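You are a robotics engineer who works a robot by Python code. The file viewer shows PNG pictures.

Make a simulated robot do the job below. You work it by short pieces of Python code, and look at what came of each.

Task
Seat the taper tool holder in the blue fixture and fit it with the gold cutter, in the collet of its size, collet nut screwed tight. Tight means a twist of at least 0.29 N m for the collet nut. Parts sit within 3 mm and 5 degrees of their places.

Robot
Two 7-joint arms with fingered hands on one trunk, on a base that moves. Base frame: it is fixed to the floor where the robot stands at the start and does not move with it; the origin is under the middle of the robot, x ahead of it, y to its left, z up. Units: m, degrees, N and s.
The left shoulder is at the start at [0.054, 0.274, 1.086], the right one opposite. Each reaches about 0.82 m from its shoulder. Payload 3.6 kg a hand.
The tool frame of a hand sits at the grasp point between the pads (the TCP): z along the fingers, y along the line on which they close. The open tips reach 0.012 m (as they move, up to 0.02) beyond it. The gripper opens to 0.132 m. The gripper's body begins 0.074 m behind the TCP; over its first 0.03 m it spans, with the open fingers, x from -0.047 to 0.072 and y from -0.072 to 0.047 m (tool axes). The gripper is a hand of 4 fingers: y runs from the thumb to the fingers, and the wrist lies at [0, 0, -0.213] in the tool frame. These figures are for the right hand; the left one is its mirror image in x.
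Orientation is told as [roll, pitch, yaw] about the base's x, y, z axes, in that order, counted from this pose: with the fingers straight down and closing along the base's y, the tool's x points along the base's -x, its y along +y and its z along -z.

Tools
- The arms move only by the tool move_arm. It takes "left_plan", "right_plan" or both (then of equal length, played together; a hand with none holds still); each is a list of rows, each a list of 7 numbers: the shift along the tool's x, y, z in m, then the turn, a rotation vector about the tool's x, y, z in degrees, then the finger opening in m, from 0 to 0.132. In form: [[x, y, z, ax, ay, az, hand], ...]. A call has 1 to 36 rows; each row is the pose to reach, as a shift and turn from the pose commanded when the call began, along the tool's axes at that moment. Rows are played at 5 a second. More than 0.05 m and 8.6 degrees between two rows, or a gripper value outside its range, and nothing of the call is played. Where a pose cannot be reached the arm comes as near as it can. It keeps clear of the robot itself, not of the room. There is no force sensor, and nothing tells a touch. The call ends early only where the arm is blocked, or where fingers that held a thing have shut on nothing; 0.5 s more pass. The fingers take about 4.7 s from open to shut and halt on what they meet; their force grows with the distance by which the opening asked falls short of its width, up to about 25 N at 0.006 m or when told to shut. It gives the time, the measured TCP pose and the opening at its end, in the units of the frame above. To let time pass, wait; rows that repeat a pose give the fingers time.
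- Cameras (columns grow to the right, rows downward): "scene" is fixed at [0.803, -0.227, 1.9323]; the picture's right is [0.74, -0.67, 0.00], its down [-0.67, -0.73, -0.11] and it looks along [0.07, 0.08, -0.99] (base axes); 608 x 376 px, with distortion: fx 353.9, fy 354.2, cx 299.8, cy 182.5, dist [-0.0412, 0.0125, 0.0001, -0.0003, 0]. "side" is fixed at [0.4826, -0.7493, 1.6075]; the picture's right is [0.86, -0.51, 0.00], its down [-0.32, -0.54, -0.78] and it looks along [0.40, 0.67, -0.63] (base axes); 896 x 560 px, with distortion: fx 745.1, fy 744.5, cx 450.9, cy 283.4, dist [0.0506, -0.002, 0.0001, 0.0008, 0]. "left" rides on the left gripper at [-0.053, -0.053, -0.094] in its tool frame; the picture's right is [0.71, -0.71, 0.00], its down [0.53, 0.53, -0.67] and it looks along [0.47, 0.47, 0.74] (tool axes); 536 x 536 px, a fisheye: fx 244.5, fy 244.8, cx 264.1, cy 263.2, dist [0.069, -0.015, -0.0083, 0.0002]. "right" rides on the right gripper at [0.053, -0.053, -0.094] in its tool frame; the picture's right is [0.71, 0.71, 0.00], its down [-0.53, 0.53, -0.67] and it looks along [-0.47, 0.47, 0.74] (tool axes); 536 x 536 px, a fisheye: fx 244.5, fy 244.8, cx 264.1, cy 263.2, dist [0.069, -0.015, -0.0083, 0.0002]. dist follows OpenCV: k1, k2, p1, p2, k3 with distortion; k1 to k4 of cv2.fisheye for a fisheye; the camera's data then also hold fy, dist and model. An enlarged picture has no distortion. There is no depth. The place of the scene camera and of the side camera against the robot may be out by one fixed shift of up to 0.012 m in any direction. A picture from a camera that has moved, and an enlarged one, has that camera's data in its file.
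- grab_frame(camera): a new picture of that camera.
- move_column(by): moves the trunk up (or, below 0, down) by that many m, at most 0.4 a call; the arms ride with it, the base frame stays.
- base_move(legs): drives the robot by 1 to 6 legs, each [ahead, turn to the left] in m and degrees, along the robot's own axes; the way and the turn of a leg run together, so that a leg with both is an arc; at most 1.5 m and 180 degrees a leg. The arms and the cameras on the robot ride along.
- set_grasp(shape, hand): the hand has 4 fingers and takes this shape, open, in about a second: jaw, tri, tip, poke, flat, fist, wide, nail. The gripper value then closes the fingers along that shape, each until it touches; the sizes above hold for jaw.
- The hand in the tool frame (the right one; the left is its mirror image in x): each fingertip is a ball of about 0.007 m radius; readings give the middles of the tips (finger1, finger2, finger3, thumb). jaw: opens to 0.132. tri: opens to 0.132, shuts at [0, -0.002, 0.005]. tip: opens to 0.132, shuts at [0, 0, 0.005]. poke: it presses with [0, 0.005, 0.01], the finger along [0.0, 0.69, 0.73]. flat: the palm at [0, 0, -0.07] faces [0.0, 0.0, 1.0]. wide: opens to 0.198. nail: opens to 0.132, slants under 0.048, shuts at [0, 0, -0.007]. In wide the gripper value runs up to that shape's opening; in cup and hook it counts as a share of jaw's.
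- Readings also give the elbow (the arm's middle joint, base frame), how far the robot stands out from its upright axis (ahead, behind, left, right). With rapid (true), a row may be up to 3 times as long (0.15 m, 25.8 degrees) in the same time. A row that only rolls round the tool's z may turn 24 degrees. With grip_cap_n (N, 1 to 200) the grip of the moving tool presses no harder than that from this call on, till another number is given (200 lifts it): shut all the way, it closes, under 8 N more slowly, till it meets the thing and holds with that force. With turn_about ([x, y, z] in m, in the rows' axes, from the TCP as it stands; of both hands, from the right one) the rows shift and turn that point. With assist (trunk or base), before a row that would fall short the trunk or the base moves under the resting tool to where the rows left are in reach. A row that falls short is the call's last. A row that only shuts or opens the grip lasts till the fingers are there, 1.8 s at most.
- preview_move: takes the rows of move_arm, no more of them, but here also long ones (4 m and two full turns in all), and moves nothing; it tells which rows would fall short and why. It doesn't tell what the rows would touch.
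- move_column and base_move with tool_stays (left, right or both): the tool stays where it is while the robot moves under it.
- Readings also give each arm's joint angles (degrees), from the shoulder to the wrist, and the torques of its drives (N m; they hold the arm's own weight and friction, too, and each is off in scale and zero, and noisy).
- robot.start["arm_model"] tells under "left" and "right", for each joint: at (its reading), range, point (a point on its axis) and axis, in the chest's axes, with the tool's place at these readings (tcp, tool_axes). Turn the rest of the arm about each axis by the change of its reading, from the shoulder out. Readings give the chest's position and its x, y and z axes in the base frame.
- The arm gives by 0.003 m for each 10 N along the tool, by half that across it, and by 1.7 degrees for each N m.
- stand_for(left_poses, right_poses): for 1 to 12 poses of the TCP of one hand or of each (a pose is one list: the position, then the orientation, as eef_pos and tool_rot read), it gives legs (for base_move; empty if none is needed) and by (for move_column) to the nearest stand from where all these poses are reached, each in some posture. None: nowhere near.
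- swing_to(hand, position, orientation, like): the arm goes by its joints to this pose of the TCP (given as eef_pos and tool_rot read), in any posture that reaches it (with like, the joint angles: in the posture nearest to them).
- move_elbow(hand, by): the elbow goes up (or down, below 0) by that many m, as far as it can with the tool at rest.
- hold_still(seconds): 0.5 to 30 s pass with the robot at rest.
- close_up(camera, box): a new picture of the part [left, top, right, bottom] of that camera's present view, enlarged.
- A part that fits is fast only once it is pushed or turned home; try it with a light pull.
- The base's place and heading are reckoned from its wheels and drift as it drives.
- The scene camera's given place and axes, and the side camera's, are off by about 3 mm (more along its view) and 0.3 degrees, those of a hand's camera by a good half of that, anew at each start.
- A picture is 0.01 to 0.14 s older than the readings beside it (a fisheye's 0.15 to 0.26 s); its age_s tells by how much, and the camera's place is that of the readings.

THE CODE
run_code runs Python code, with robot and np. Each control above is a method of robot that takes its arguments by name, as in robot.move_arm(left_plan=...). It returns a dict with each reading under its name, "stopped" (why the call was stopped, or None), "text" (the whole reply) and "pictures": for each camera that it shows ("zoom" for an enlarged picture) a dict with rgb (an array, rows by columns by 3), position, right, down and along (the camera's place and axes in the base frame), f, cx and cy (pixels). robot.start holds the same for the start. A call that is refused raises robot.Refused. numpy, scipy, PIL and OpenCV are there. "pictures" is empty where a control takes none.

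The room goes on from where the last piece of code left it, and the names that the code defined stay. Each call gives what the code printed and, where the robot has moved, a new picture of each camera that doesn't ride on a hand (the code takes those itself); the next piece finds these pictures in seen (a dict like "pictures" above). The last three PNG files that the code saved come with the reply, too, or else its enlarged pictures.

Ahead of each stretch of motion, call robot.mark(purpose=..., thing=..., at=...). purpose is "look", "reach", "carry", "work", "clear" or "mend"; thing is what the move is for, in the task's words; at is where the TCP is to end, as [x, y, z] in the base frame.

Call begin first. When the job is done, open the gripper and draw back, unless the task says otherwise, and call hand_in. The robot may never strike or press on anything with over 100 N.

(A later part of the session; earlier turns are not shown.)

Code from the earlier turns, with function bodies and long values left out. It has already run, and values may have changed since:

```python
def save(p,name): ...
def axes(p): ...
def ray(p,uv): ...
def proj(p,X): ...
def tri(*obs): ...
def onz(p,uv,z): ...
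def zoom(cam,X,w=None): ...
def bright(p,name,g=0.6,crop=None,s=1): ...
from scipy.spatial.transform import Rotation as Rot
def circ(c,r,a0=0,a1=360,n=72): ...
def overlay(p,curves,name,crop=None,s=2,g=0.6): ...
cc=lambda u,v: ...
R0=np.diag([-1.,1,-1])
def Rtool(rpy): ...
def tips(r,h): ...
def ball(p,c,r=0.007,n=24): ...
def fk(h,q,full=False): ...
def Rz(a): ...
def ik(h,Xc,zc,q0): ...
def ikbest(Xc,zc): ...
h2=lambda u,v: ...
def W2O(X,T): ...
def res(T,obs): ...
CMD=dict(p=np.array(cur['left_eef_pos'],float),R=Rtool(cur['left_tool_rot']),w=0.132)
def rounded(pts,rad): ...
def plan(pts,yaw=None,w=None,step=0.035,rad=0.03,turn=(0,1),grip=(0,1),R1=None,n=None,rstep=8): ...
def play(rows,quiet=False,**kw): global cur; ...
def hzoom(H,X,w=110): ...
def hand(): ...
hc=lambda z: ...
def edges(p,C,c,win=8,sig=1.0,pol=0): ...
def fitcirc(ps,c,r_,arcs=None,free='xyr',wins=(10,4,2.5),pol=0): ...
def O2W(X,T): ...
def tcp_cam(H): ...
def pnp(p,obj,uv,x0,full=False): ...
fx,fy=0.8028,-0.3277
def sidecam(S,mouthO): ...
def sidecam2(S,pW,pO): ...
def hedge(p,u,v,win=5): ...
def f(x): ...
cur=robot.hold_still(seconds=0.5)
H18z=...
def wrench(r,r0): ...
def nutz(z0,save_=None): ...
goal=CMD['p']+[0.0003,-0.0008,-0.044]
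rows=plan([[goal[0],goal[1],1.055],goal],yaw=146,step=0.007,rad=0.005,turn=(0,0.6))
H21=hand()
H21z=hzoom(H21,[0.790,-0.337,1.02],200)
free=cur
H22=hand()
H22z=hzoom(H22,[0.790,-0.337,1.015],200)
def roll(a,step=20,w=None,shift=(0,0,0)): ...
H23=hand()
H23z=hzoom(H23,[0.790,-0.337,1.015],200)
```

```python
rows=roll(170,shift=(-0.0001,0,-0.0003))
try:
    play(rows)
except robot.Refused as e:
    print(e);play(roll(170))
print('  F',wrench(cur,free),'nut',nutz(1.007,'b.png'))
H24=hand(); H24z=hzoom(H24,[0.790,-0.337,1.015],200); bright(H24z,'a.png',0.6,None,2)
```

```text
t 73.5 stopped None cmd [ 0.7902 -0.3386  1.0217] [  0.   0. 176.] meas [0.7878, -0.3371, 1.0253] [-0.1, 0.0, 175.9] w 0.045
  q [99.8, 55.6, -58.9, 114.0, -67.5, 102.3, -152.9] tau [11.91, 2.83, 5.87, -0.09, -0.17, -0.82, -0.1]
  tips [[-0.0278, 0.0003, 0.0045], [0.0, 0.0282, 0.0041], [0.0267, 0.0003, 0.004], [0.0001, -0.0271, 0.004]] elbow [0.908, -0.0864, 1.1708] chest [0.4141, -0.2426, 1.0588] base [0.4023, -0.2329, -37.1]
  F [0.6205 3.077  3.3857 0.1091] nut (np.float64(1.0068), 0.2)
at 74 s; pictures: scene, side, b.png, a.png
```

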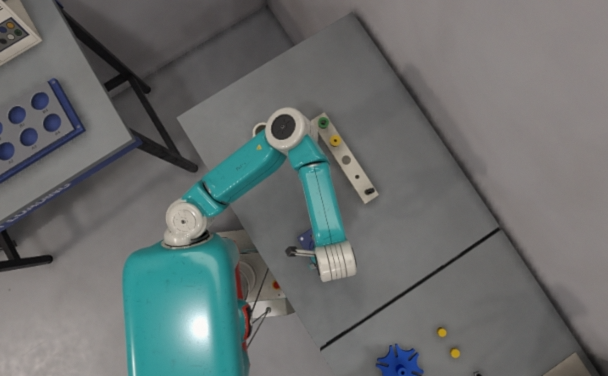

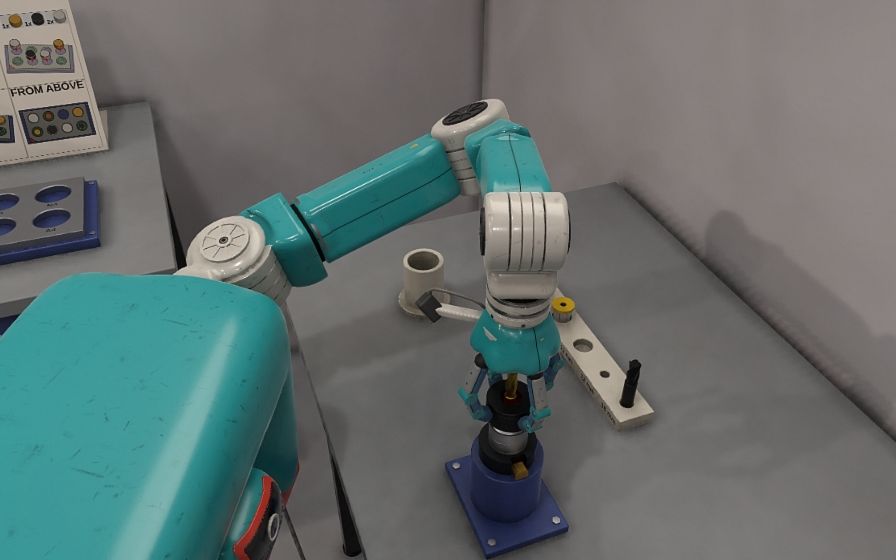

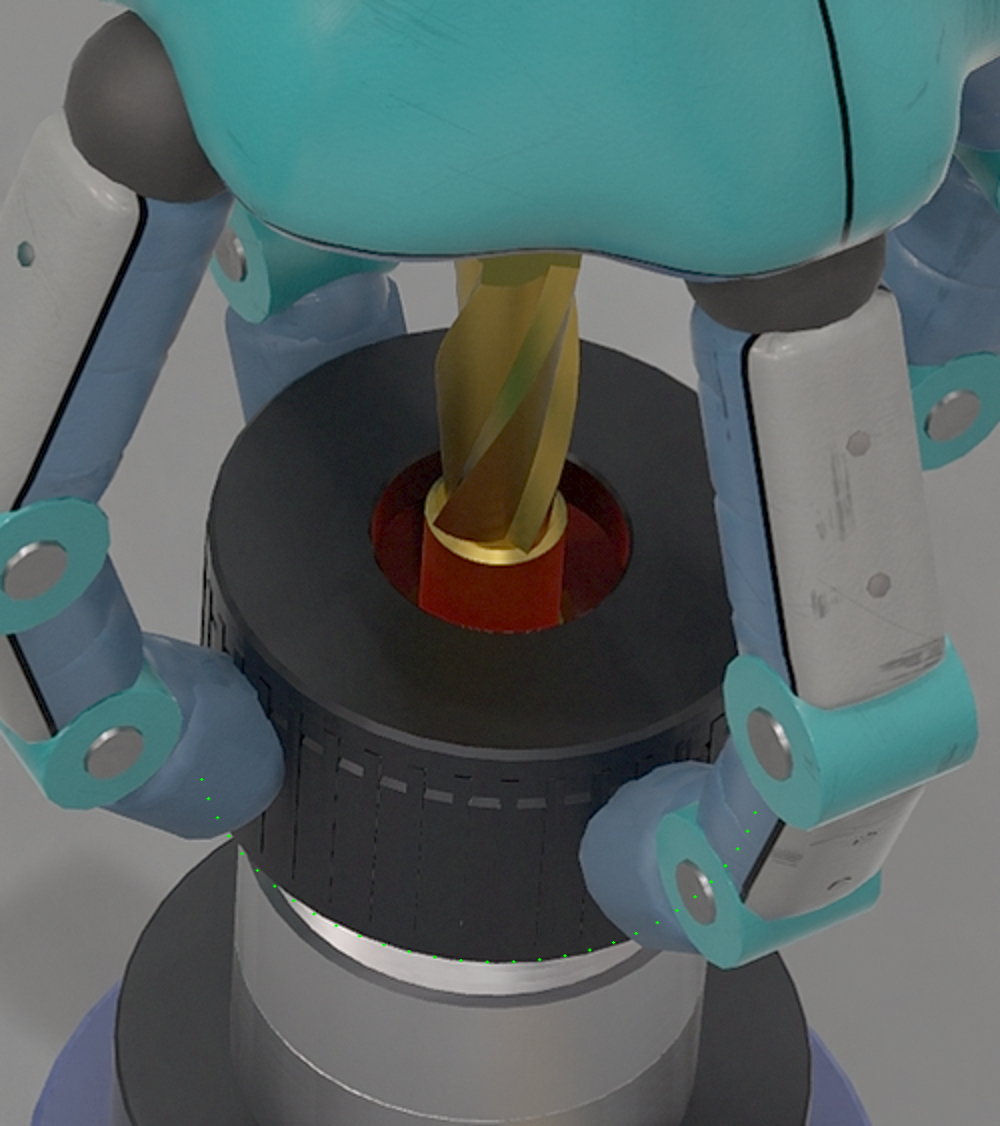

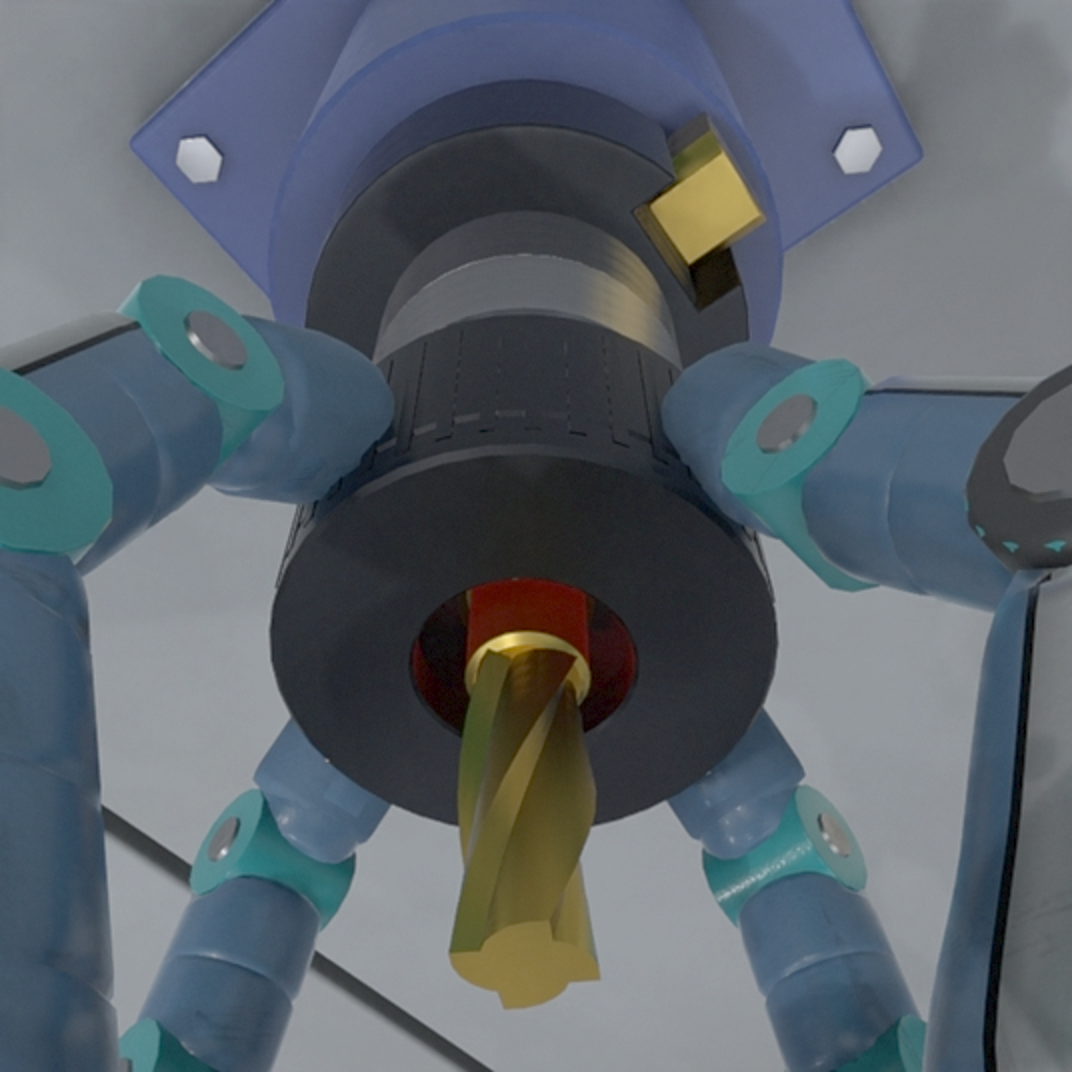

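```python
print('lid underside',fitcirc([H18z],[1.0737,-0.266,0.880],0.011,[[(130,210)]],'z',wins=(12,5,3)), 'top 0.8865')
def regrip(back=330):
    play([[0,0,0,0,0,0,0.062]],True)
    rows=roll(-back,23.9);rows+=[rows[-1][:6]+[0.038]]
    play(rows)
def screw(chunks,z):
    for a in chunks:
        play(roll(a,23.9,shift=(0,0,-0.0015*a/360)),True);z,_=nutz(z-0.0015*a/360,'b.png');print('  F',wrench(cur,free),'nut',z)
        if cur['stopped'] or cur['left_joint torques'][6]<-0.25: break
    return z
regrip()
nz=screw([110,110,110],1.0068)
H25=hand(); H25z=hzoom(H25,[0.790,-0.337,1.015],200); bright(H25z,'a.png',0.6,None,2)
```

```text
lid underside (array([ 1.0737, -0.266 ,  0.8809,  0.011 ]), 0.165) top 0.8865
t 74.9 stopped None cmd [ 0.7902 -0.3386  1.0217] [  0.   0. 176.] meas [0.7897, -0.3388, 1.0234] [0.0, -0.1, 176.0] w 0.063
  q [99.7, 55.5, -58.9, 114.1, -67.7, 102.0, -152.7] tau [13.67, 4.15, 6.34, -0.54, 0.24, -0.04, -0.02]
t 79.3 stopped None cmd [ 0.7902 -0.3386  1.0217] [  0.   0. 146.] meas [0.7893, -0.3384, 1.024] [0.0, -0.1, 145.9] w 0.0451
  q [138.8, 59.1, -109.8, 114.6, -48.9, 72.3, 159.3] tau [12.31, 2.07, 5.93, -2.64, 0.18, -0.11, -0.04]
  tips [[-0.0284, 0.0, 0.0039], [0.0, 0.0286, 0.0038], [0.0275, -0.0004, 0.0035], [-0.0002, -0.0269, 0.0039]] elbow [0.8297, -0.0596, 1.3092] chest [0.4152, -0.2433, 1.0582] base [0.4023, -0.2329, -37.1]
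t 80.9 stopped None cmd [ 0.7902 -0.3386  1.0212] [ 0.  0. 36.] meas [0.7888, -0.3389, 1.0233] [0.1, 0.1, 35.9] w 0.0451
  q [123.1, 61.1, -89.8, 114.9, -57.4, 82.7, 57.6] tau [12.76, 2.49, 6.41, -2.4, -0.13, 0.26, -0.08]
  F [-1.9819 -0.9874 -2.3924  0.0731] nut 1.0062
t 82.4 stopped None cmd [ 0.7902 -0.3386  1.0208] [  0.   0. -74.] meas [0.7885, -0.337, 1.0222] [0.1, 0.1, -74.1] w 0.0452
  q [110.0, 59.5, -72.7, 114.7, -63.1, 92.8, -46.8] tau [13.34, 3.39, 7.28, -2.52, -0.57, 0.1, -0.08]
  F [-3.3571  0.631  -4.1552  0.0823] nut 1.006
t 84.0 stopped None cmd [ 0.7902 -0.3386  1.0203] [  0.   0. 176.] meas [0.7895, -0.338, 1.0218] [-0.1, 0.1, 176.2] w 0.0452
  q [99.3, 55.6, -58.7, 114.4, -68.0, 102.0, -152.4] tau [14.02, 2.79, 7.38, -0.74, 0.11, -0.4, -0.1]
  F [ 0.7796  0.9217 -3.1434  0.1084] nut 1.0056
at 84 s; pictures: scene, side, b.png, a.png
```

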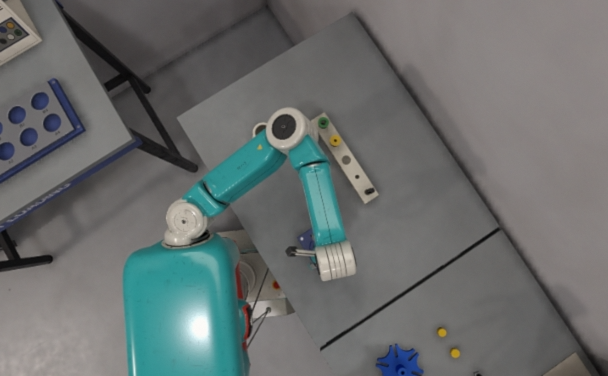

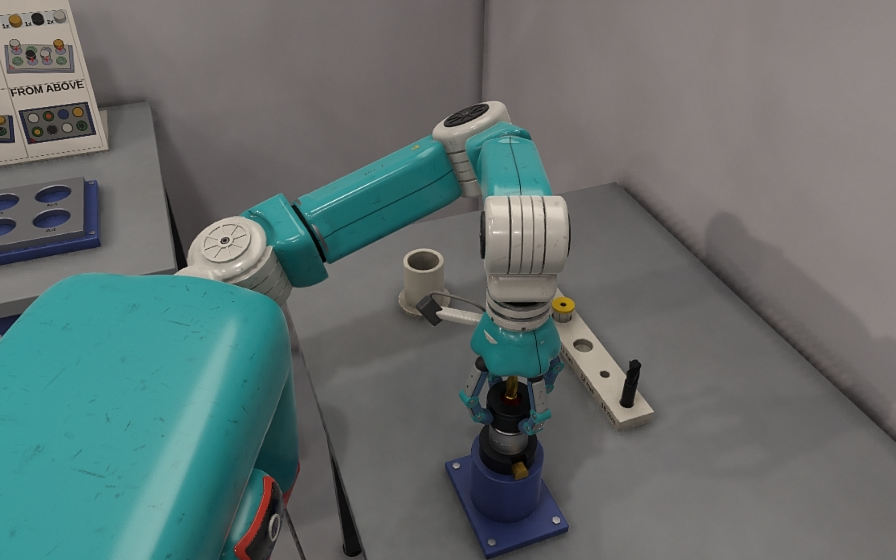

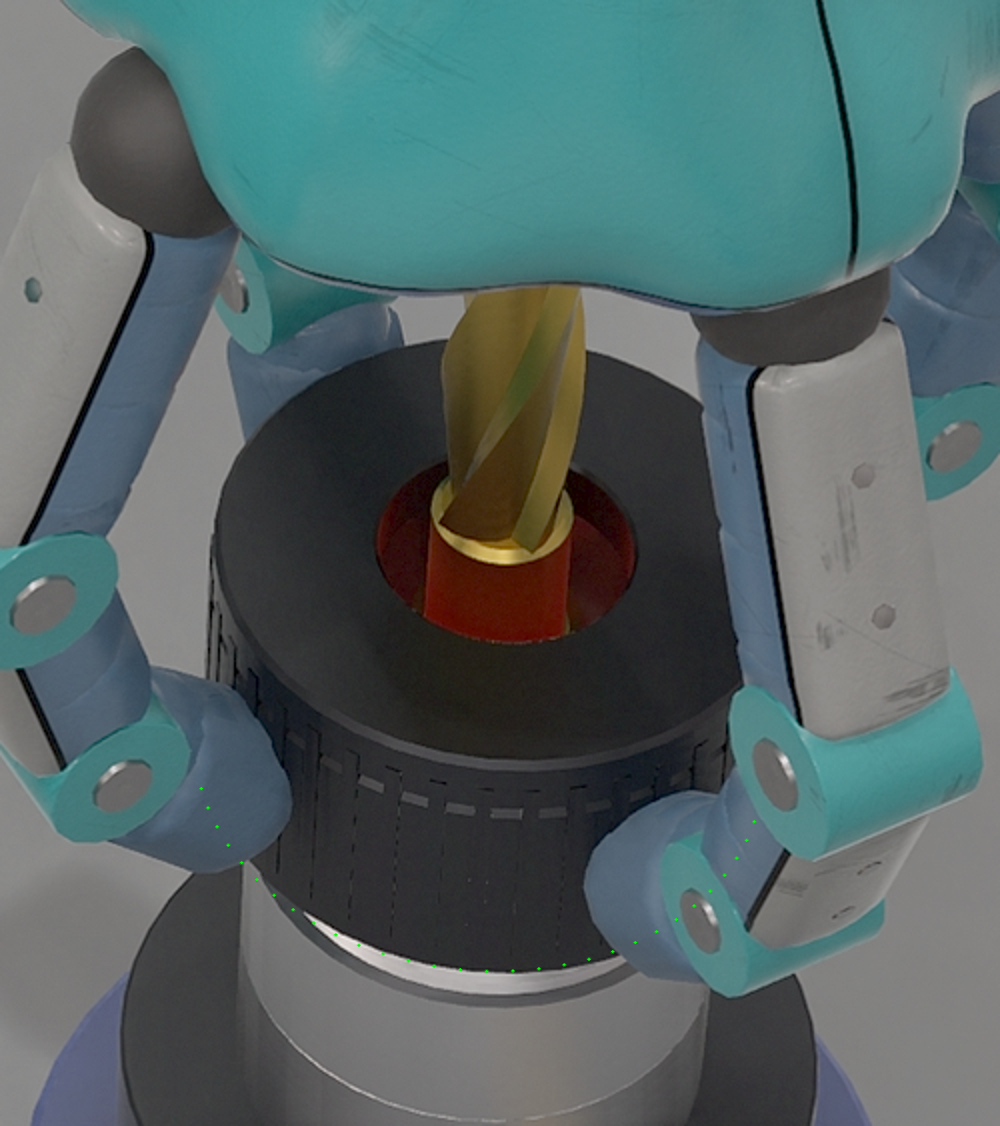

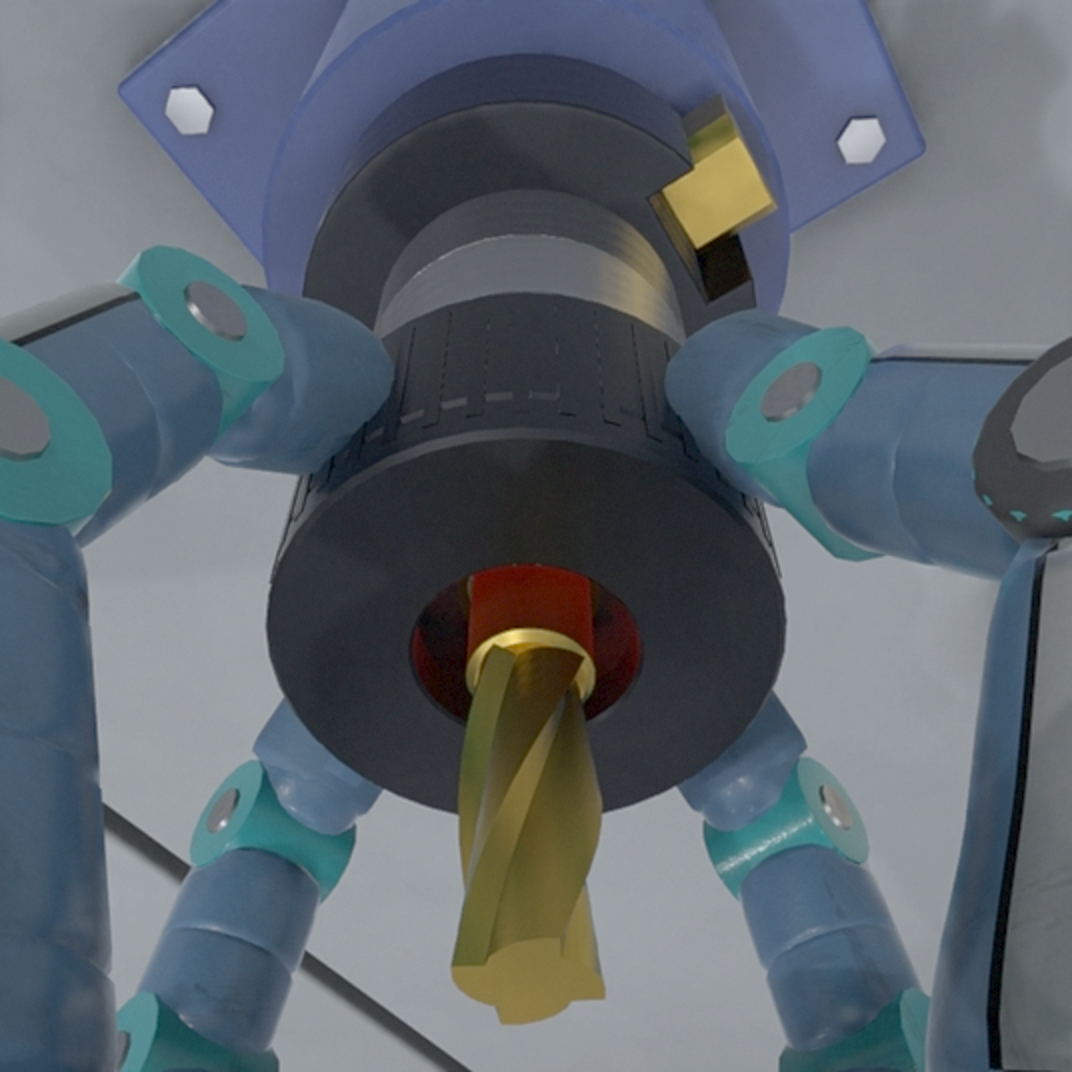

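```python
def regrip(back=330):
    play([[0,0,0,0,0,0,0.062]],True)
    rows=roll(-back,23.9,shift=(0,0,0.0015));rows+=[rows[-1][:6]+[0.038]]
    play(rows)
def screw(chunks,z,bias=0.0015):
    for a in chunks:
        play(roll(a,23.9,shift=(0,0,-0.0015*a/360-bias)),True);bias=0;z,_=nutz(z-0.0015*a/360,'b.png');print('  F',wrench(cur,free),'nut',z)
        if cur['stopped'] or cur['left_joint torques'][6]<-0.25: break
    return z
regrip()
nz=screw([110,110,110],nz)
H25=hand(); H25z=hzoom(H25,[0.790,-0.337,1.015],200); bright(H25z,'a.png',0.6,None,2)
```

```text
t 85.1 stopped None cmd [ 0.7902 -0.3386  1.0203] [  0.   0. 176.] meas [0.7884, -0.3383, 1.0235] [-0.1, 0.1, 176.3] w 0.0624
  q [99.4, 55.5, -58.8, 114.3, -67.9, 102.0, -152.3] tau [13.19, 3.66, 6.34, -0.38, 0.26, -0.05, -0.01]
t 89.5 stopped None cmd [ 0.7902 -0.3386  1.0218] [  0.   0. 146.] meas [0.7887, -0.3378, 1.0235] [0.1, -0.1, 146.0] w 0.0467
  q [138.1, 59.3, -109.1, 114.8, -49.4, 72.4, 159.7] tau [12.09, 2.39, 5.92, -2.47, 0.27, -0.04, -0.08]
  tips [[-0.0267, -0.0008, 0.004], [-0.0004, 0.0281, 0.0038], [0.0273, -0.0003, 0.0038], [-0.0001, -0.028, 0.0033]] elbow [0.8342, -0.0599, 1.3048] chest [0.4137, -0.2431, 1.0586] base [0.4023, -0.2329, -37.1]
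t 91.2 stopped None cmd [ 0.7902 -0.3386  1.0199] [ 0.  0. 36.] meas [0.7899, -0.3381, 1.0222] [0.1, 0.0, 35.9] w 0.0467
  q [122.8, 61.1, -89.3, 114.8, -57.6, 83.2, 57.6] tau [12.17, 2.65, 6.08, -1.41, 0.25, -0.25, -0.02]
  F [0.4799 0.3192 0.7711 0.0122] nut 1.0046
t 92.9 stopped None cmd [ 0.7902 -0.3386  1.0194] [  0.   0. -74.] meas [0.7899, -0.3382, 1.0217] [0.1, -0.1, -73.8] w 0.0467
  q [109.2, 59.4, -72.2, 114.9, -63.8, 93.0, -46.4] tau [12.94, 2.92, 5.85, -0.85, 0.38, -0.03, -0.02]
  F [ 0.6931 -1.0678  0.4925  0.0174] nut 1.0046
t 94.6 stopped None cmd [ 0.7902 -0.3386  1.019 ] [  0.   0. 176.] meas [0.7866, -0.3388, 1.0209] [-0.1, 0.2, 176.0] w 0.0467
  q [98.9, 55.4, -58.6, 114.7, -68.4, 102.1, -152.4] tau [13.2, 3.97, 5.92, -0.19, 0.29, -0.02, -0.02]
  F [ 0.4353 -1.2432  0.3227  0.024 ] nut 1.004
at 95 s; pictures: scene, side, b.png, a.png
```

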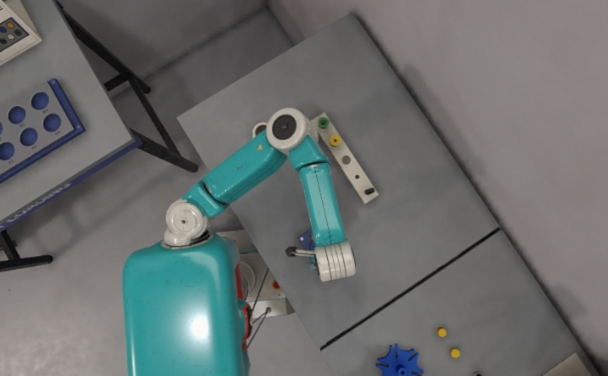

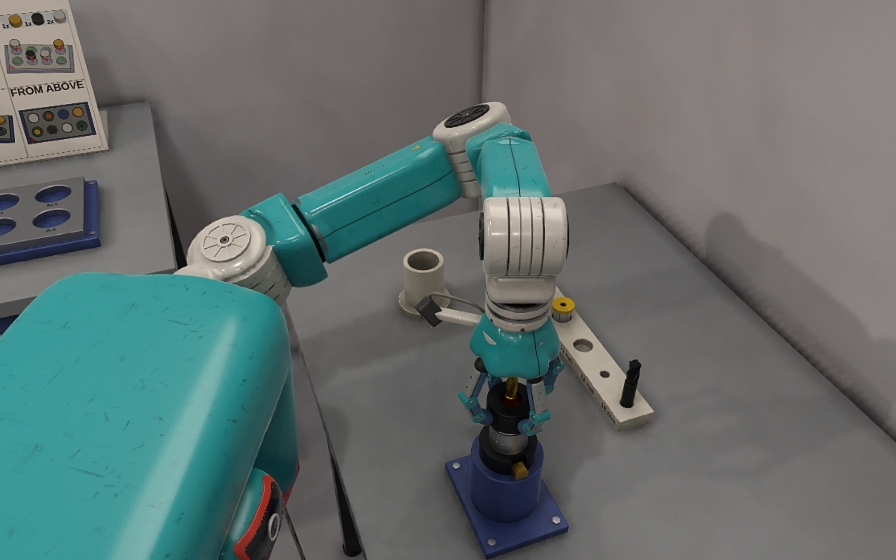

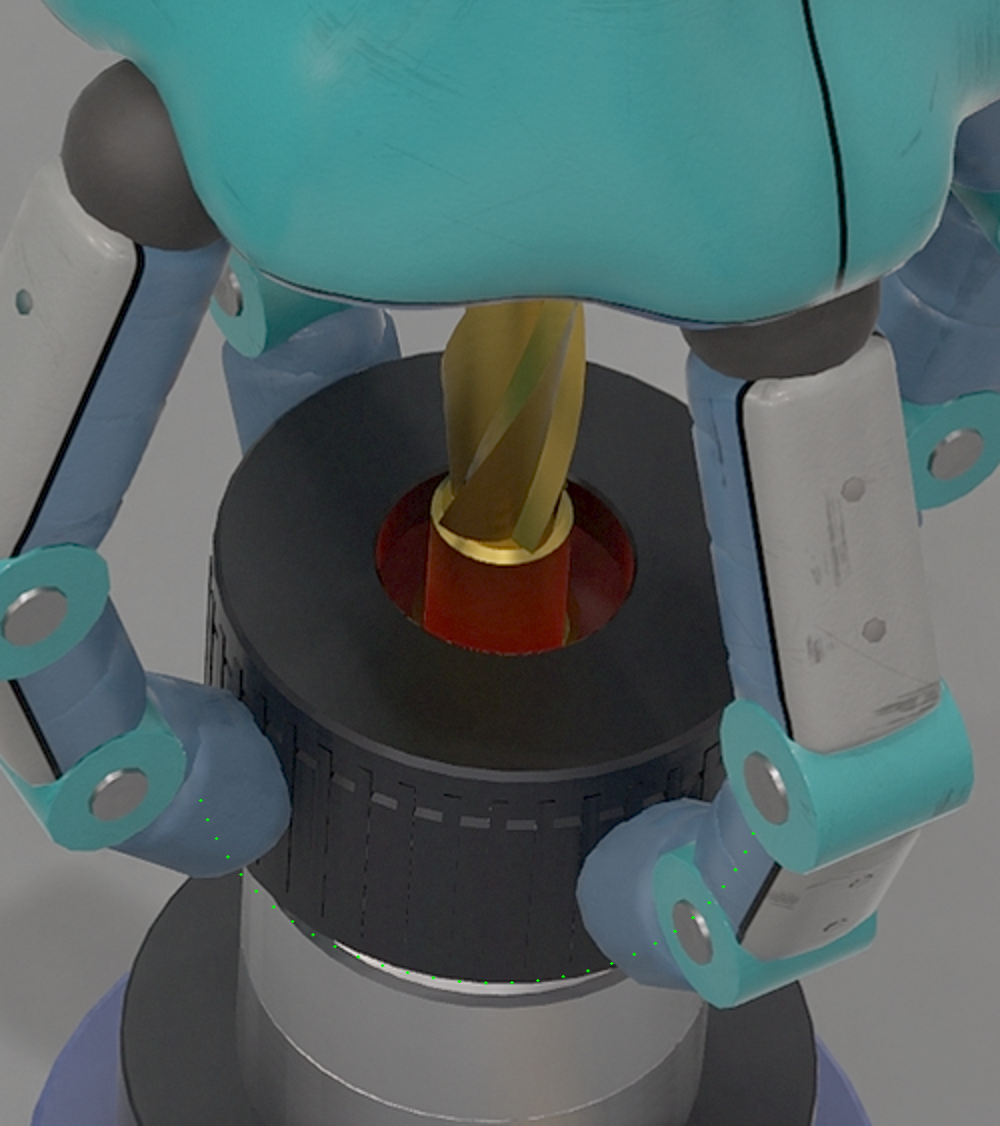

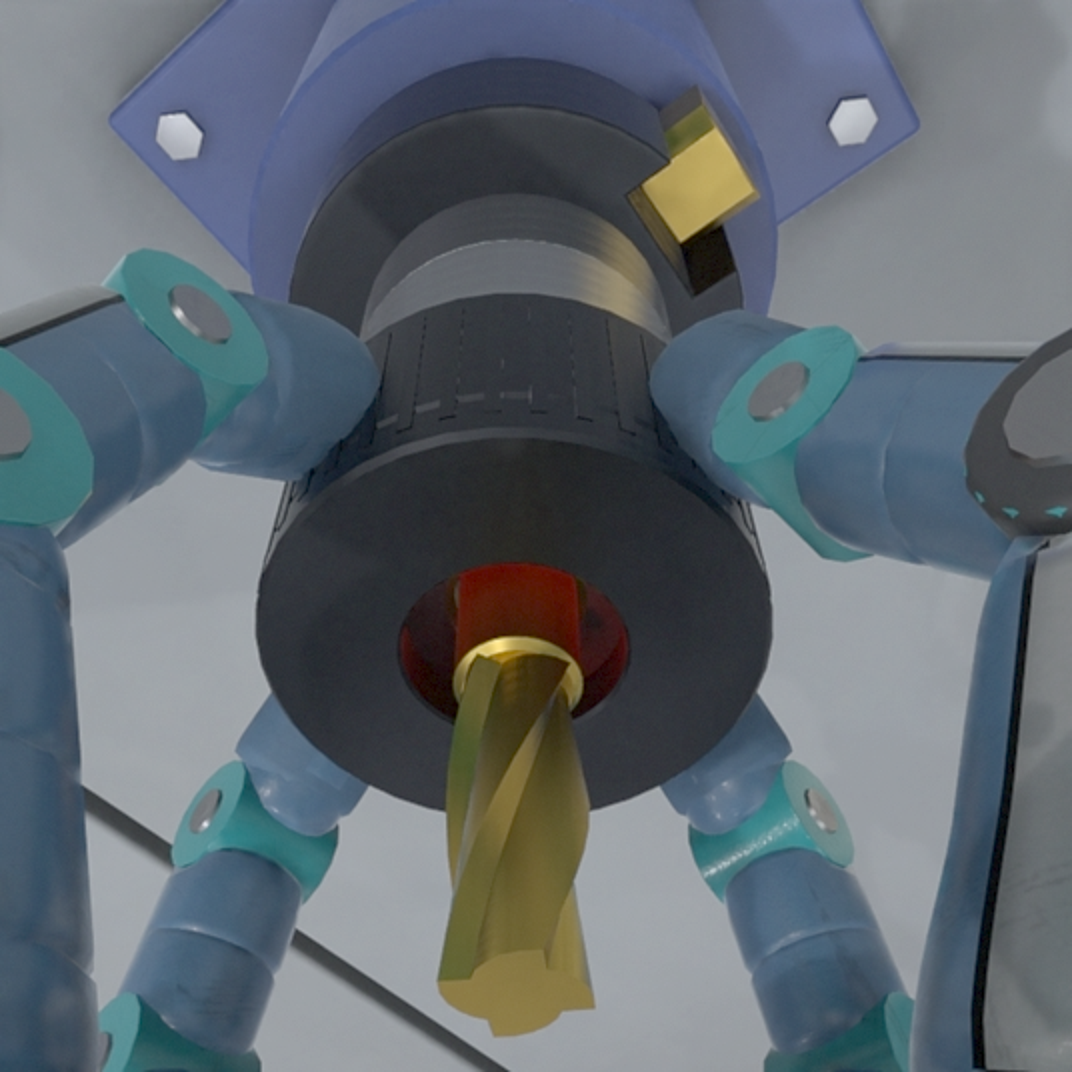

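```python
regrip()
nz=screw([82,83,82,83],nz)
H25=hand(); H25z=hzoom(H25,[0.790,-0.337,1.015],200); bright(H25z,'a.png',0.6,None,2)
```

```text
t 95.9 stopped None cmd [ 0.7902 -0.3386  1.019 ] [  0.   0. 176.] meas [0.7867, -0.3386, 1.0206] [-0.2, 0.2, 176.1] w 0.0617
  q [98.9, 55.4, -58.7, 114.7, -68.4, 102.1, -152.2] tau [13.43, 3.29, 6.38, -0.47, 0.26, -0.05, -0.02]
t 100.4 stopped None cmd [ 0.7902 -0.3386  1.0205] [  0.   0. 146.] meas [0.787, -0.3386, 1.0211] [0.1, -0.1, 146.0] w 0.0462
  q [137.3, 59.4, -108.3, 114.8, -49.9, 72.7, 160.2] tau [12.56, 2.13, 5.99, -2.75, 0.08, -0.1, -0.07]
  tips [[-0.028, 0.0007, 0.0038], [0.0, 0.0286, 0.0033], [0.0282, 0.0, 0.0042], [-0.0006, -0.0276, 0.0044]] elbow [0.8367, -0.0599, 1.3031] chest [0.4139, -0.2435, 1.0584] base [0.4023, -0.2329, -37.1]
t 101.8 stopped None cmd [ 0.7902 -0.3386  1.0186] [ 0.  0. 64.] meas [0.787, -0.3389, 1.0206] [0.1, 0.1, 63.9] w 0.046
  q [125.0, 61.1, -92.7, 115.0, -56.6, 80.9, 84.5] tau [11.86, 1.69, 5.91, -1.5, 0.09, 0.17, -0.07]
  F [-0.6904 -1.0284  0.6711  0.0683] nut 1.004
t 103.1 stopped None cmd [ 0.7902 -0.3386  1.0183] [  0.   0. -19.] meas [0.7892, -0.3388, 1.0199] [0.1, 0.0, -19.1] w 0.046
  q [115.2, 60.5, -80.0, 115.0, -61.2, 88.2, 6.1] tau [12.8, 2.63, 6.72, -1.61, 0.13, 0.11, -0.09]
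  F [-0.4909 -0.9303 -2.057   0.0893] nut 1.0034
t 104.4 stopped None cmd [ 0.7902 -0.3386  1.0179] [   0.    0. -101.] meas [0.789, -0.3385, 1.0195] [0.1, 0.0, -101.0] w 0.046
  q [106.7, 58.7, -69.0, 115.0, -64.9, 94.9, -72.4] tau [12.43, 2.73, 6.16, -1.06, 0.24, 0.05, -0.1]
  F [-0.0399 -0.9851 -0.0345  0.0983] nut 1.0032
t 105.9 stopped None cmd [ 0.7902 -0.3386  1.0176] [  0.   0. 176.] meas [0.7889, -0.3378, 1.0206] [0.1, -0.2, 176.1] w 0.046
  q [99.1, 55.6, -59.1, 114.7, -68.2, 101.6, -152.4] tau [13.84, 3.45, 6.82, -0.54, 0.34, -0.57, 0.0]
  F [ 1.9547  0.8601 -1.6619  0.0023] nut 1.0028
at 106 s; pictures: scene, side, b.png, a.png
```

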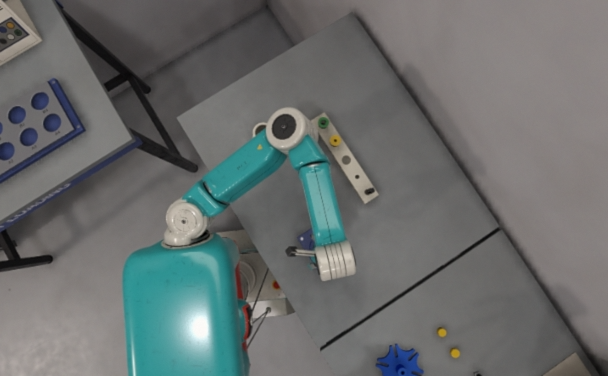

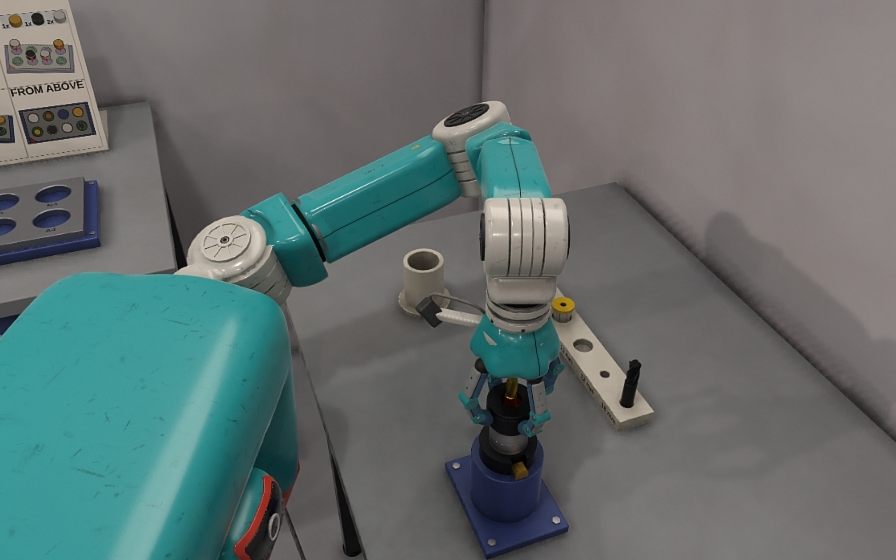

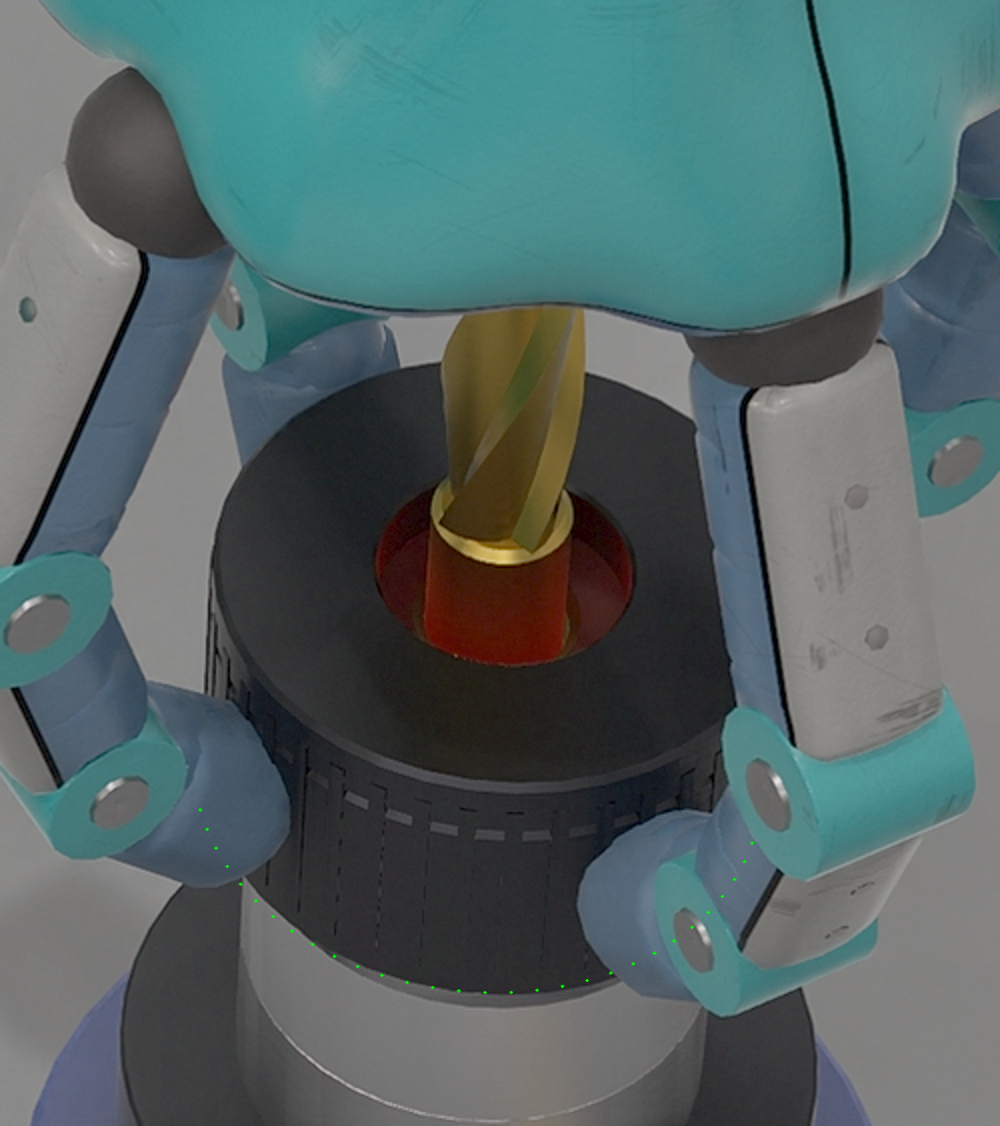

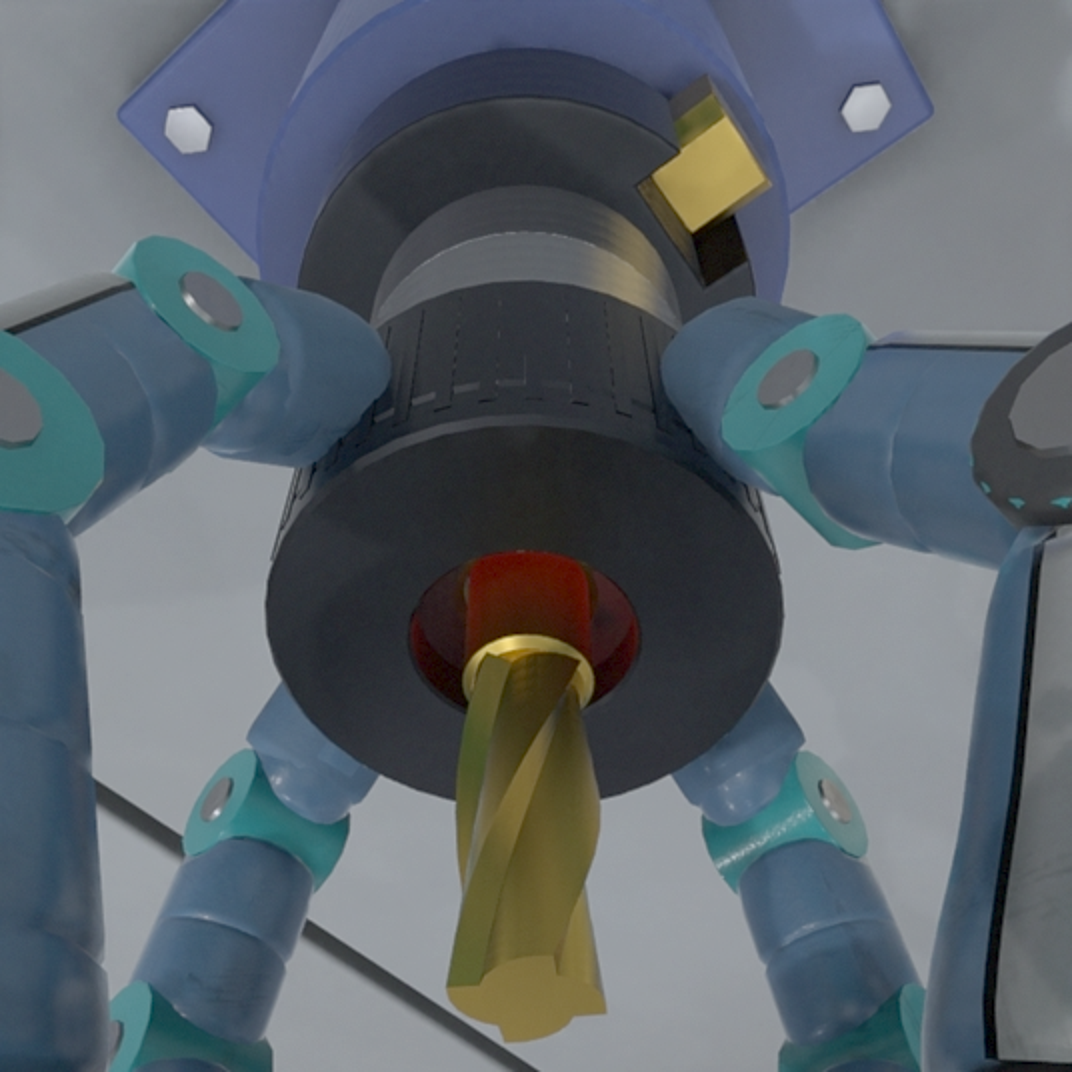

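```python
regrip()
nz=screw([70,60,50,50,50,50],nz)
H25=hand(); H25z=hzoom(H25,[0.790,-0.337,1.015],200); bright(H25z,'a.png',0.6,None,2)
```

```text
t 107.1 stopped None cmd [ 0.7902 -0.3386  1.0176] [  0.   0. 176.] meas [0.7888, -0.3379, 1.0205] [0.1, -0.2, 176.1] w 0.0631
  q [99.0, 55.7, -59.1, 114.7, -68.2, 101.5, -152.4] tau [13.01, 3.17, 6.42, -0.49, 0.24, -0.03, -0.03]
t 111.6 stopped None cmd [ 0.7902 -0.3386  1.0191] [  0.   0. 146.] meas [0.7907, -0.3383, 1.0211] [0.2, 0.1, 145.9] w 0.0442
  q [137.0, 59.4, -108.2, 115.1, -50.4, 72.5, 160.5] tau [12.44, 2.44, 6.1, -2.32, 0.13, -0.14, -0.02]
  tips [[-0.0282, -0.0001, 0.004], [0.0003, 0.0275, 0.005], [0.027, 0.0002, 0.0049], [-0.0002, -0.0269, 0.0057]] elbow [0.8341, -0.0594, 1.3023] chest [0.4141, -0.243, 1.0595] base [0.4023, -0.2329, -37.1]
t 112.9 stopped None cmd [ 0.7902 -0.3386  1.0173] [ 0.  0. 76.] meas [0.7899, -0.339, 1.0193] [-0.2, 0.3, 75.9] w 0.0443
  q [126.8, 61.0, -95.1, 115.3, -56.2, 79.3, 95.9] tau [12.0, 1.77, 5.39, -1.97, 0.12, 0.07, -0.03]
  F [-0.8498 -0.5588  1.2713  0.0132] nut 1.0026
t 114.1 stopped None cmd [ 0.7902 -0.3386  1.017 ] [ 0.  0. 16.] meas [0.7888, -0.3386, 1.0187] [-0.4, 0.0, 16.1] w 0.0443
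  q [119.0, 61.1, -85.0, 115.4, -59.8, 84.9, 39.6] tau [11.85, 2.79, 5.92, -1.57, -0.23, 0.54, -0.11]
  F [-2.6936 -2.0909 -0.3651  0.1131] nut 1.0021
t 115.2 stopped None cmd [ 0.7902 -0.3386  1.0168] [  0.   0. -34.] meas [0.7885, -0.3381, 1.0185] [0.0, 0.2, -33.5] w 0.0445
  q [112.9, 60.2, -77.5, 115.1, -62.1, 89.6, -7.5] tau [12.32, 2.99, 6.18, -1.27, -0.43, 0.34, -0.72]
  F [-3.3412 -0.8333 -0.279   0.7192] nut 1.0022
at 115 s; pictures: scene, side, b.png, a.png
```

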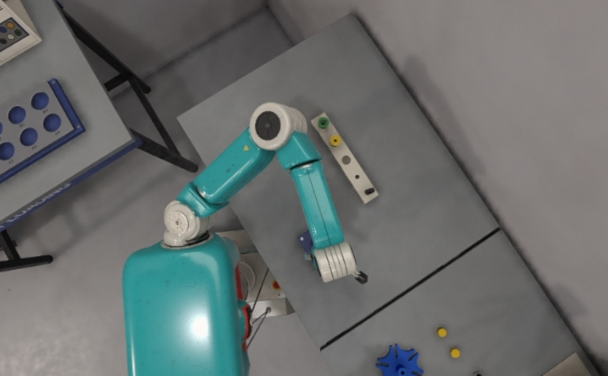

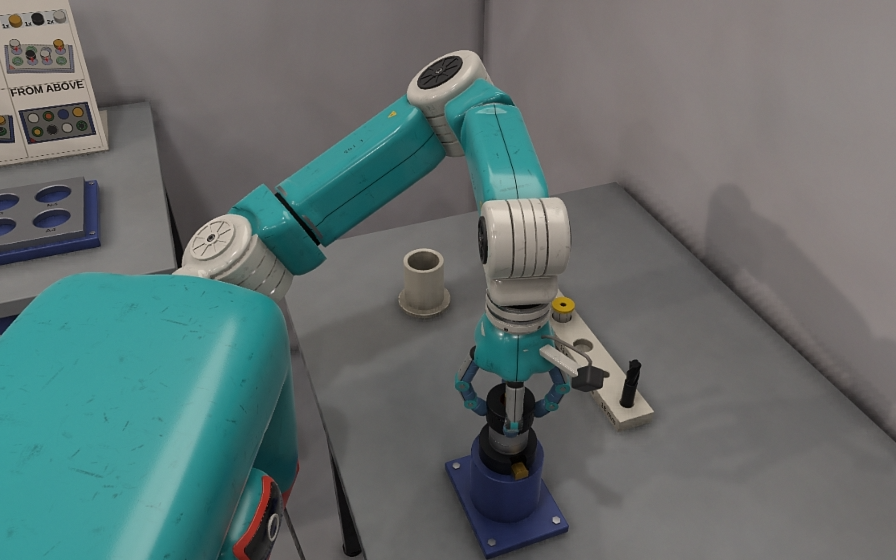

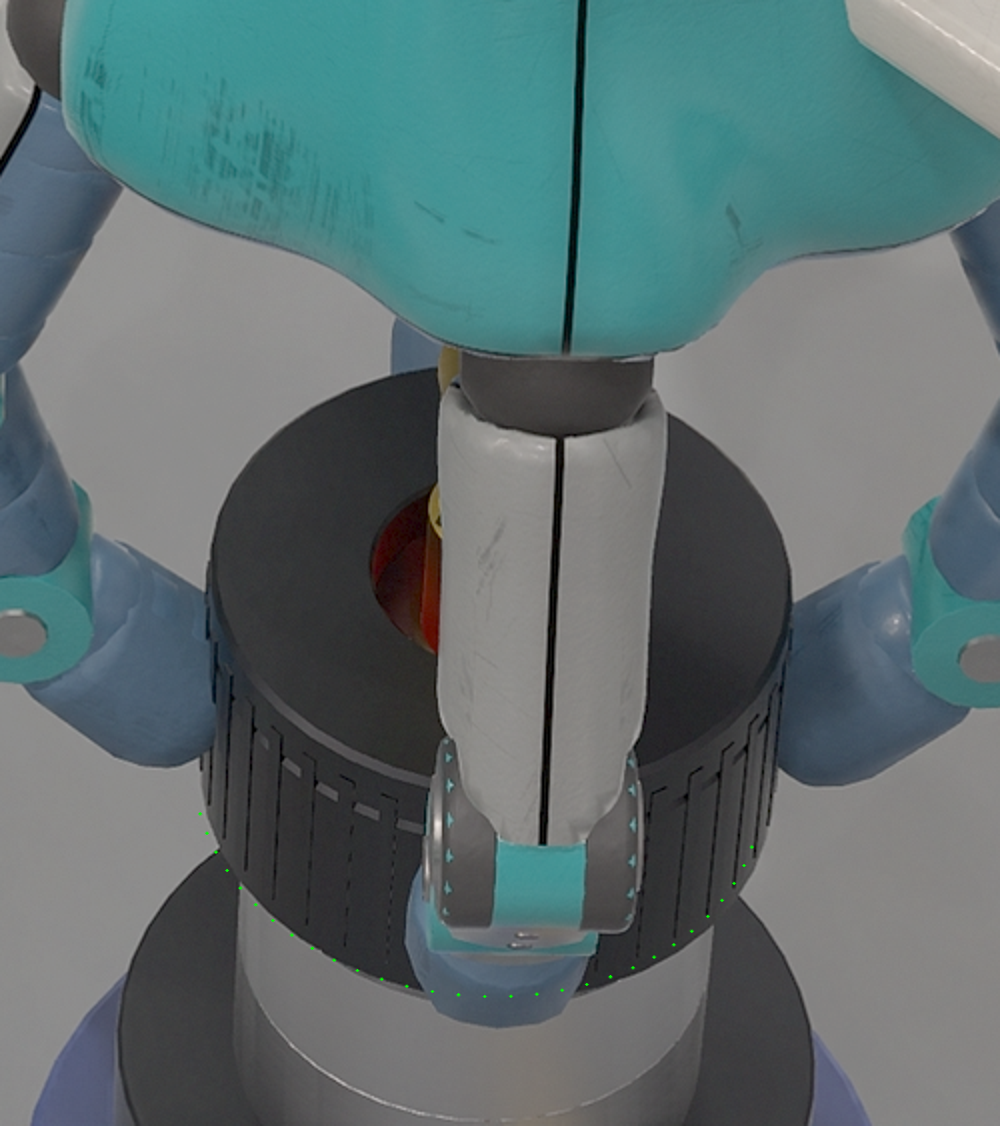

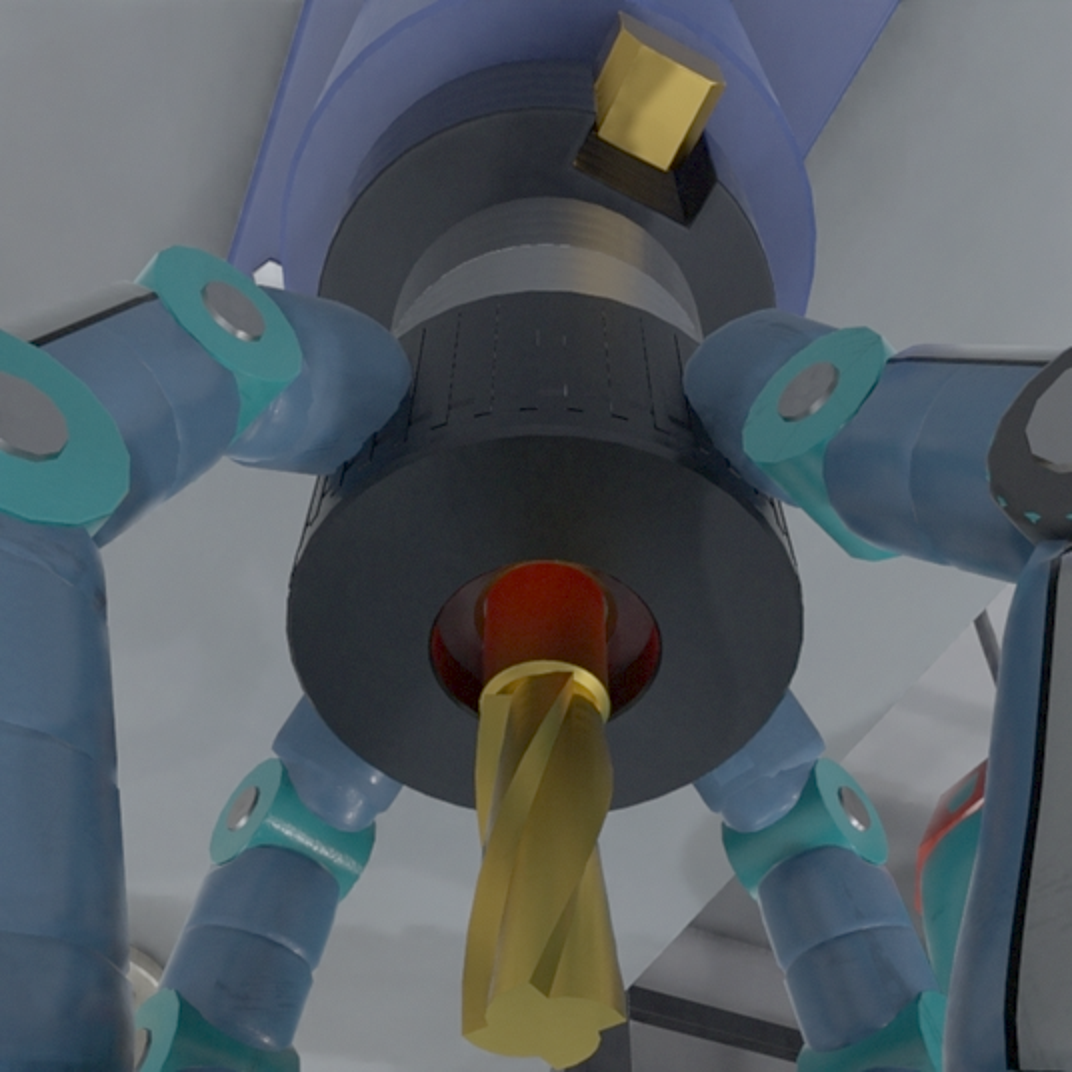

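```python
cur=robot.hold_still(seconds=0.5);print(cur['left_joint torques'],cur['left_tool_rot'],cur['left_joint angles'],wrench(cur,free))
```

```text
[12.71, 3.13, 5.78, -1.15, -0.47, 0.35, -0.66] [0.0, 0.2, -33.2] [112.9, 60.2, -77.5, 115.1, -62.1, 89.5, -7.4] [-3.5266 -0.8735  0.4321  0.6604]
at 116 s; pictures: scene, side
```

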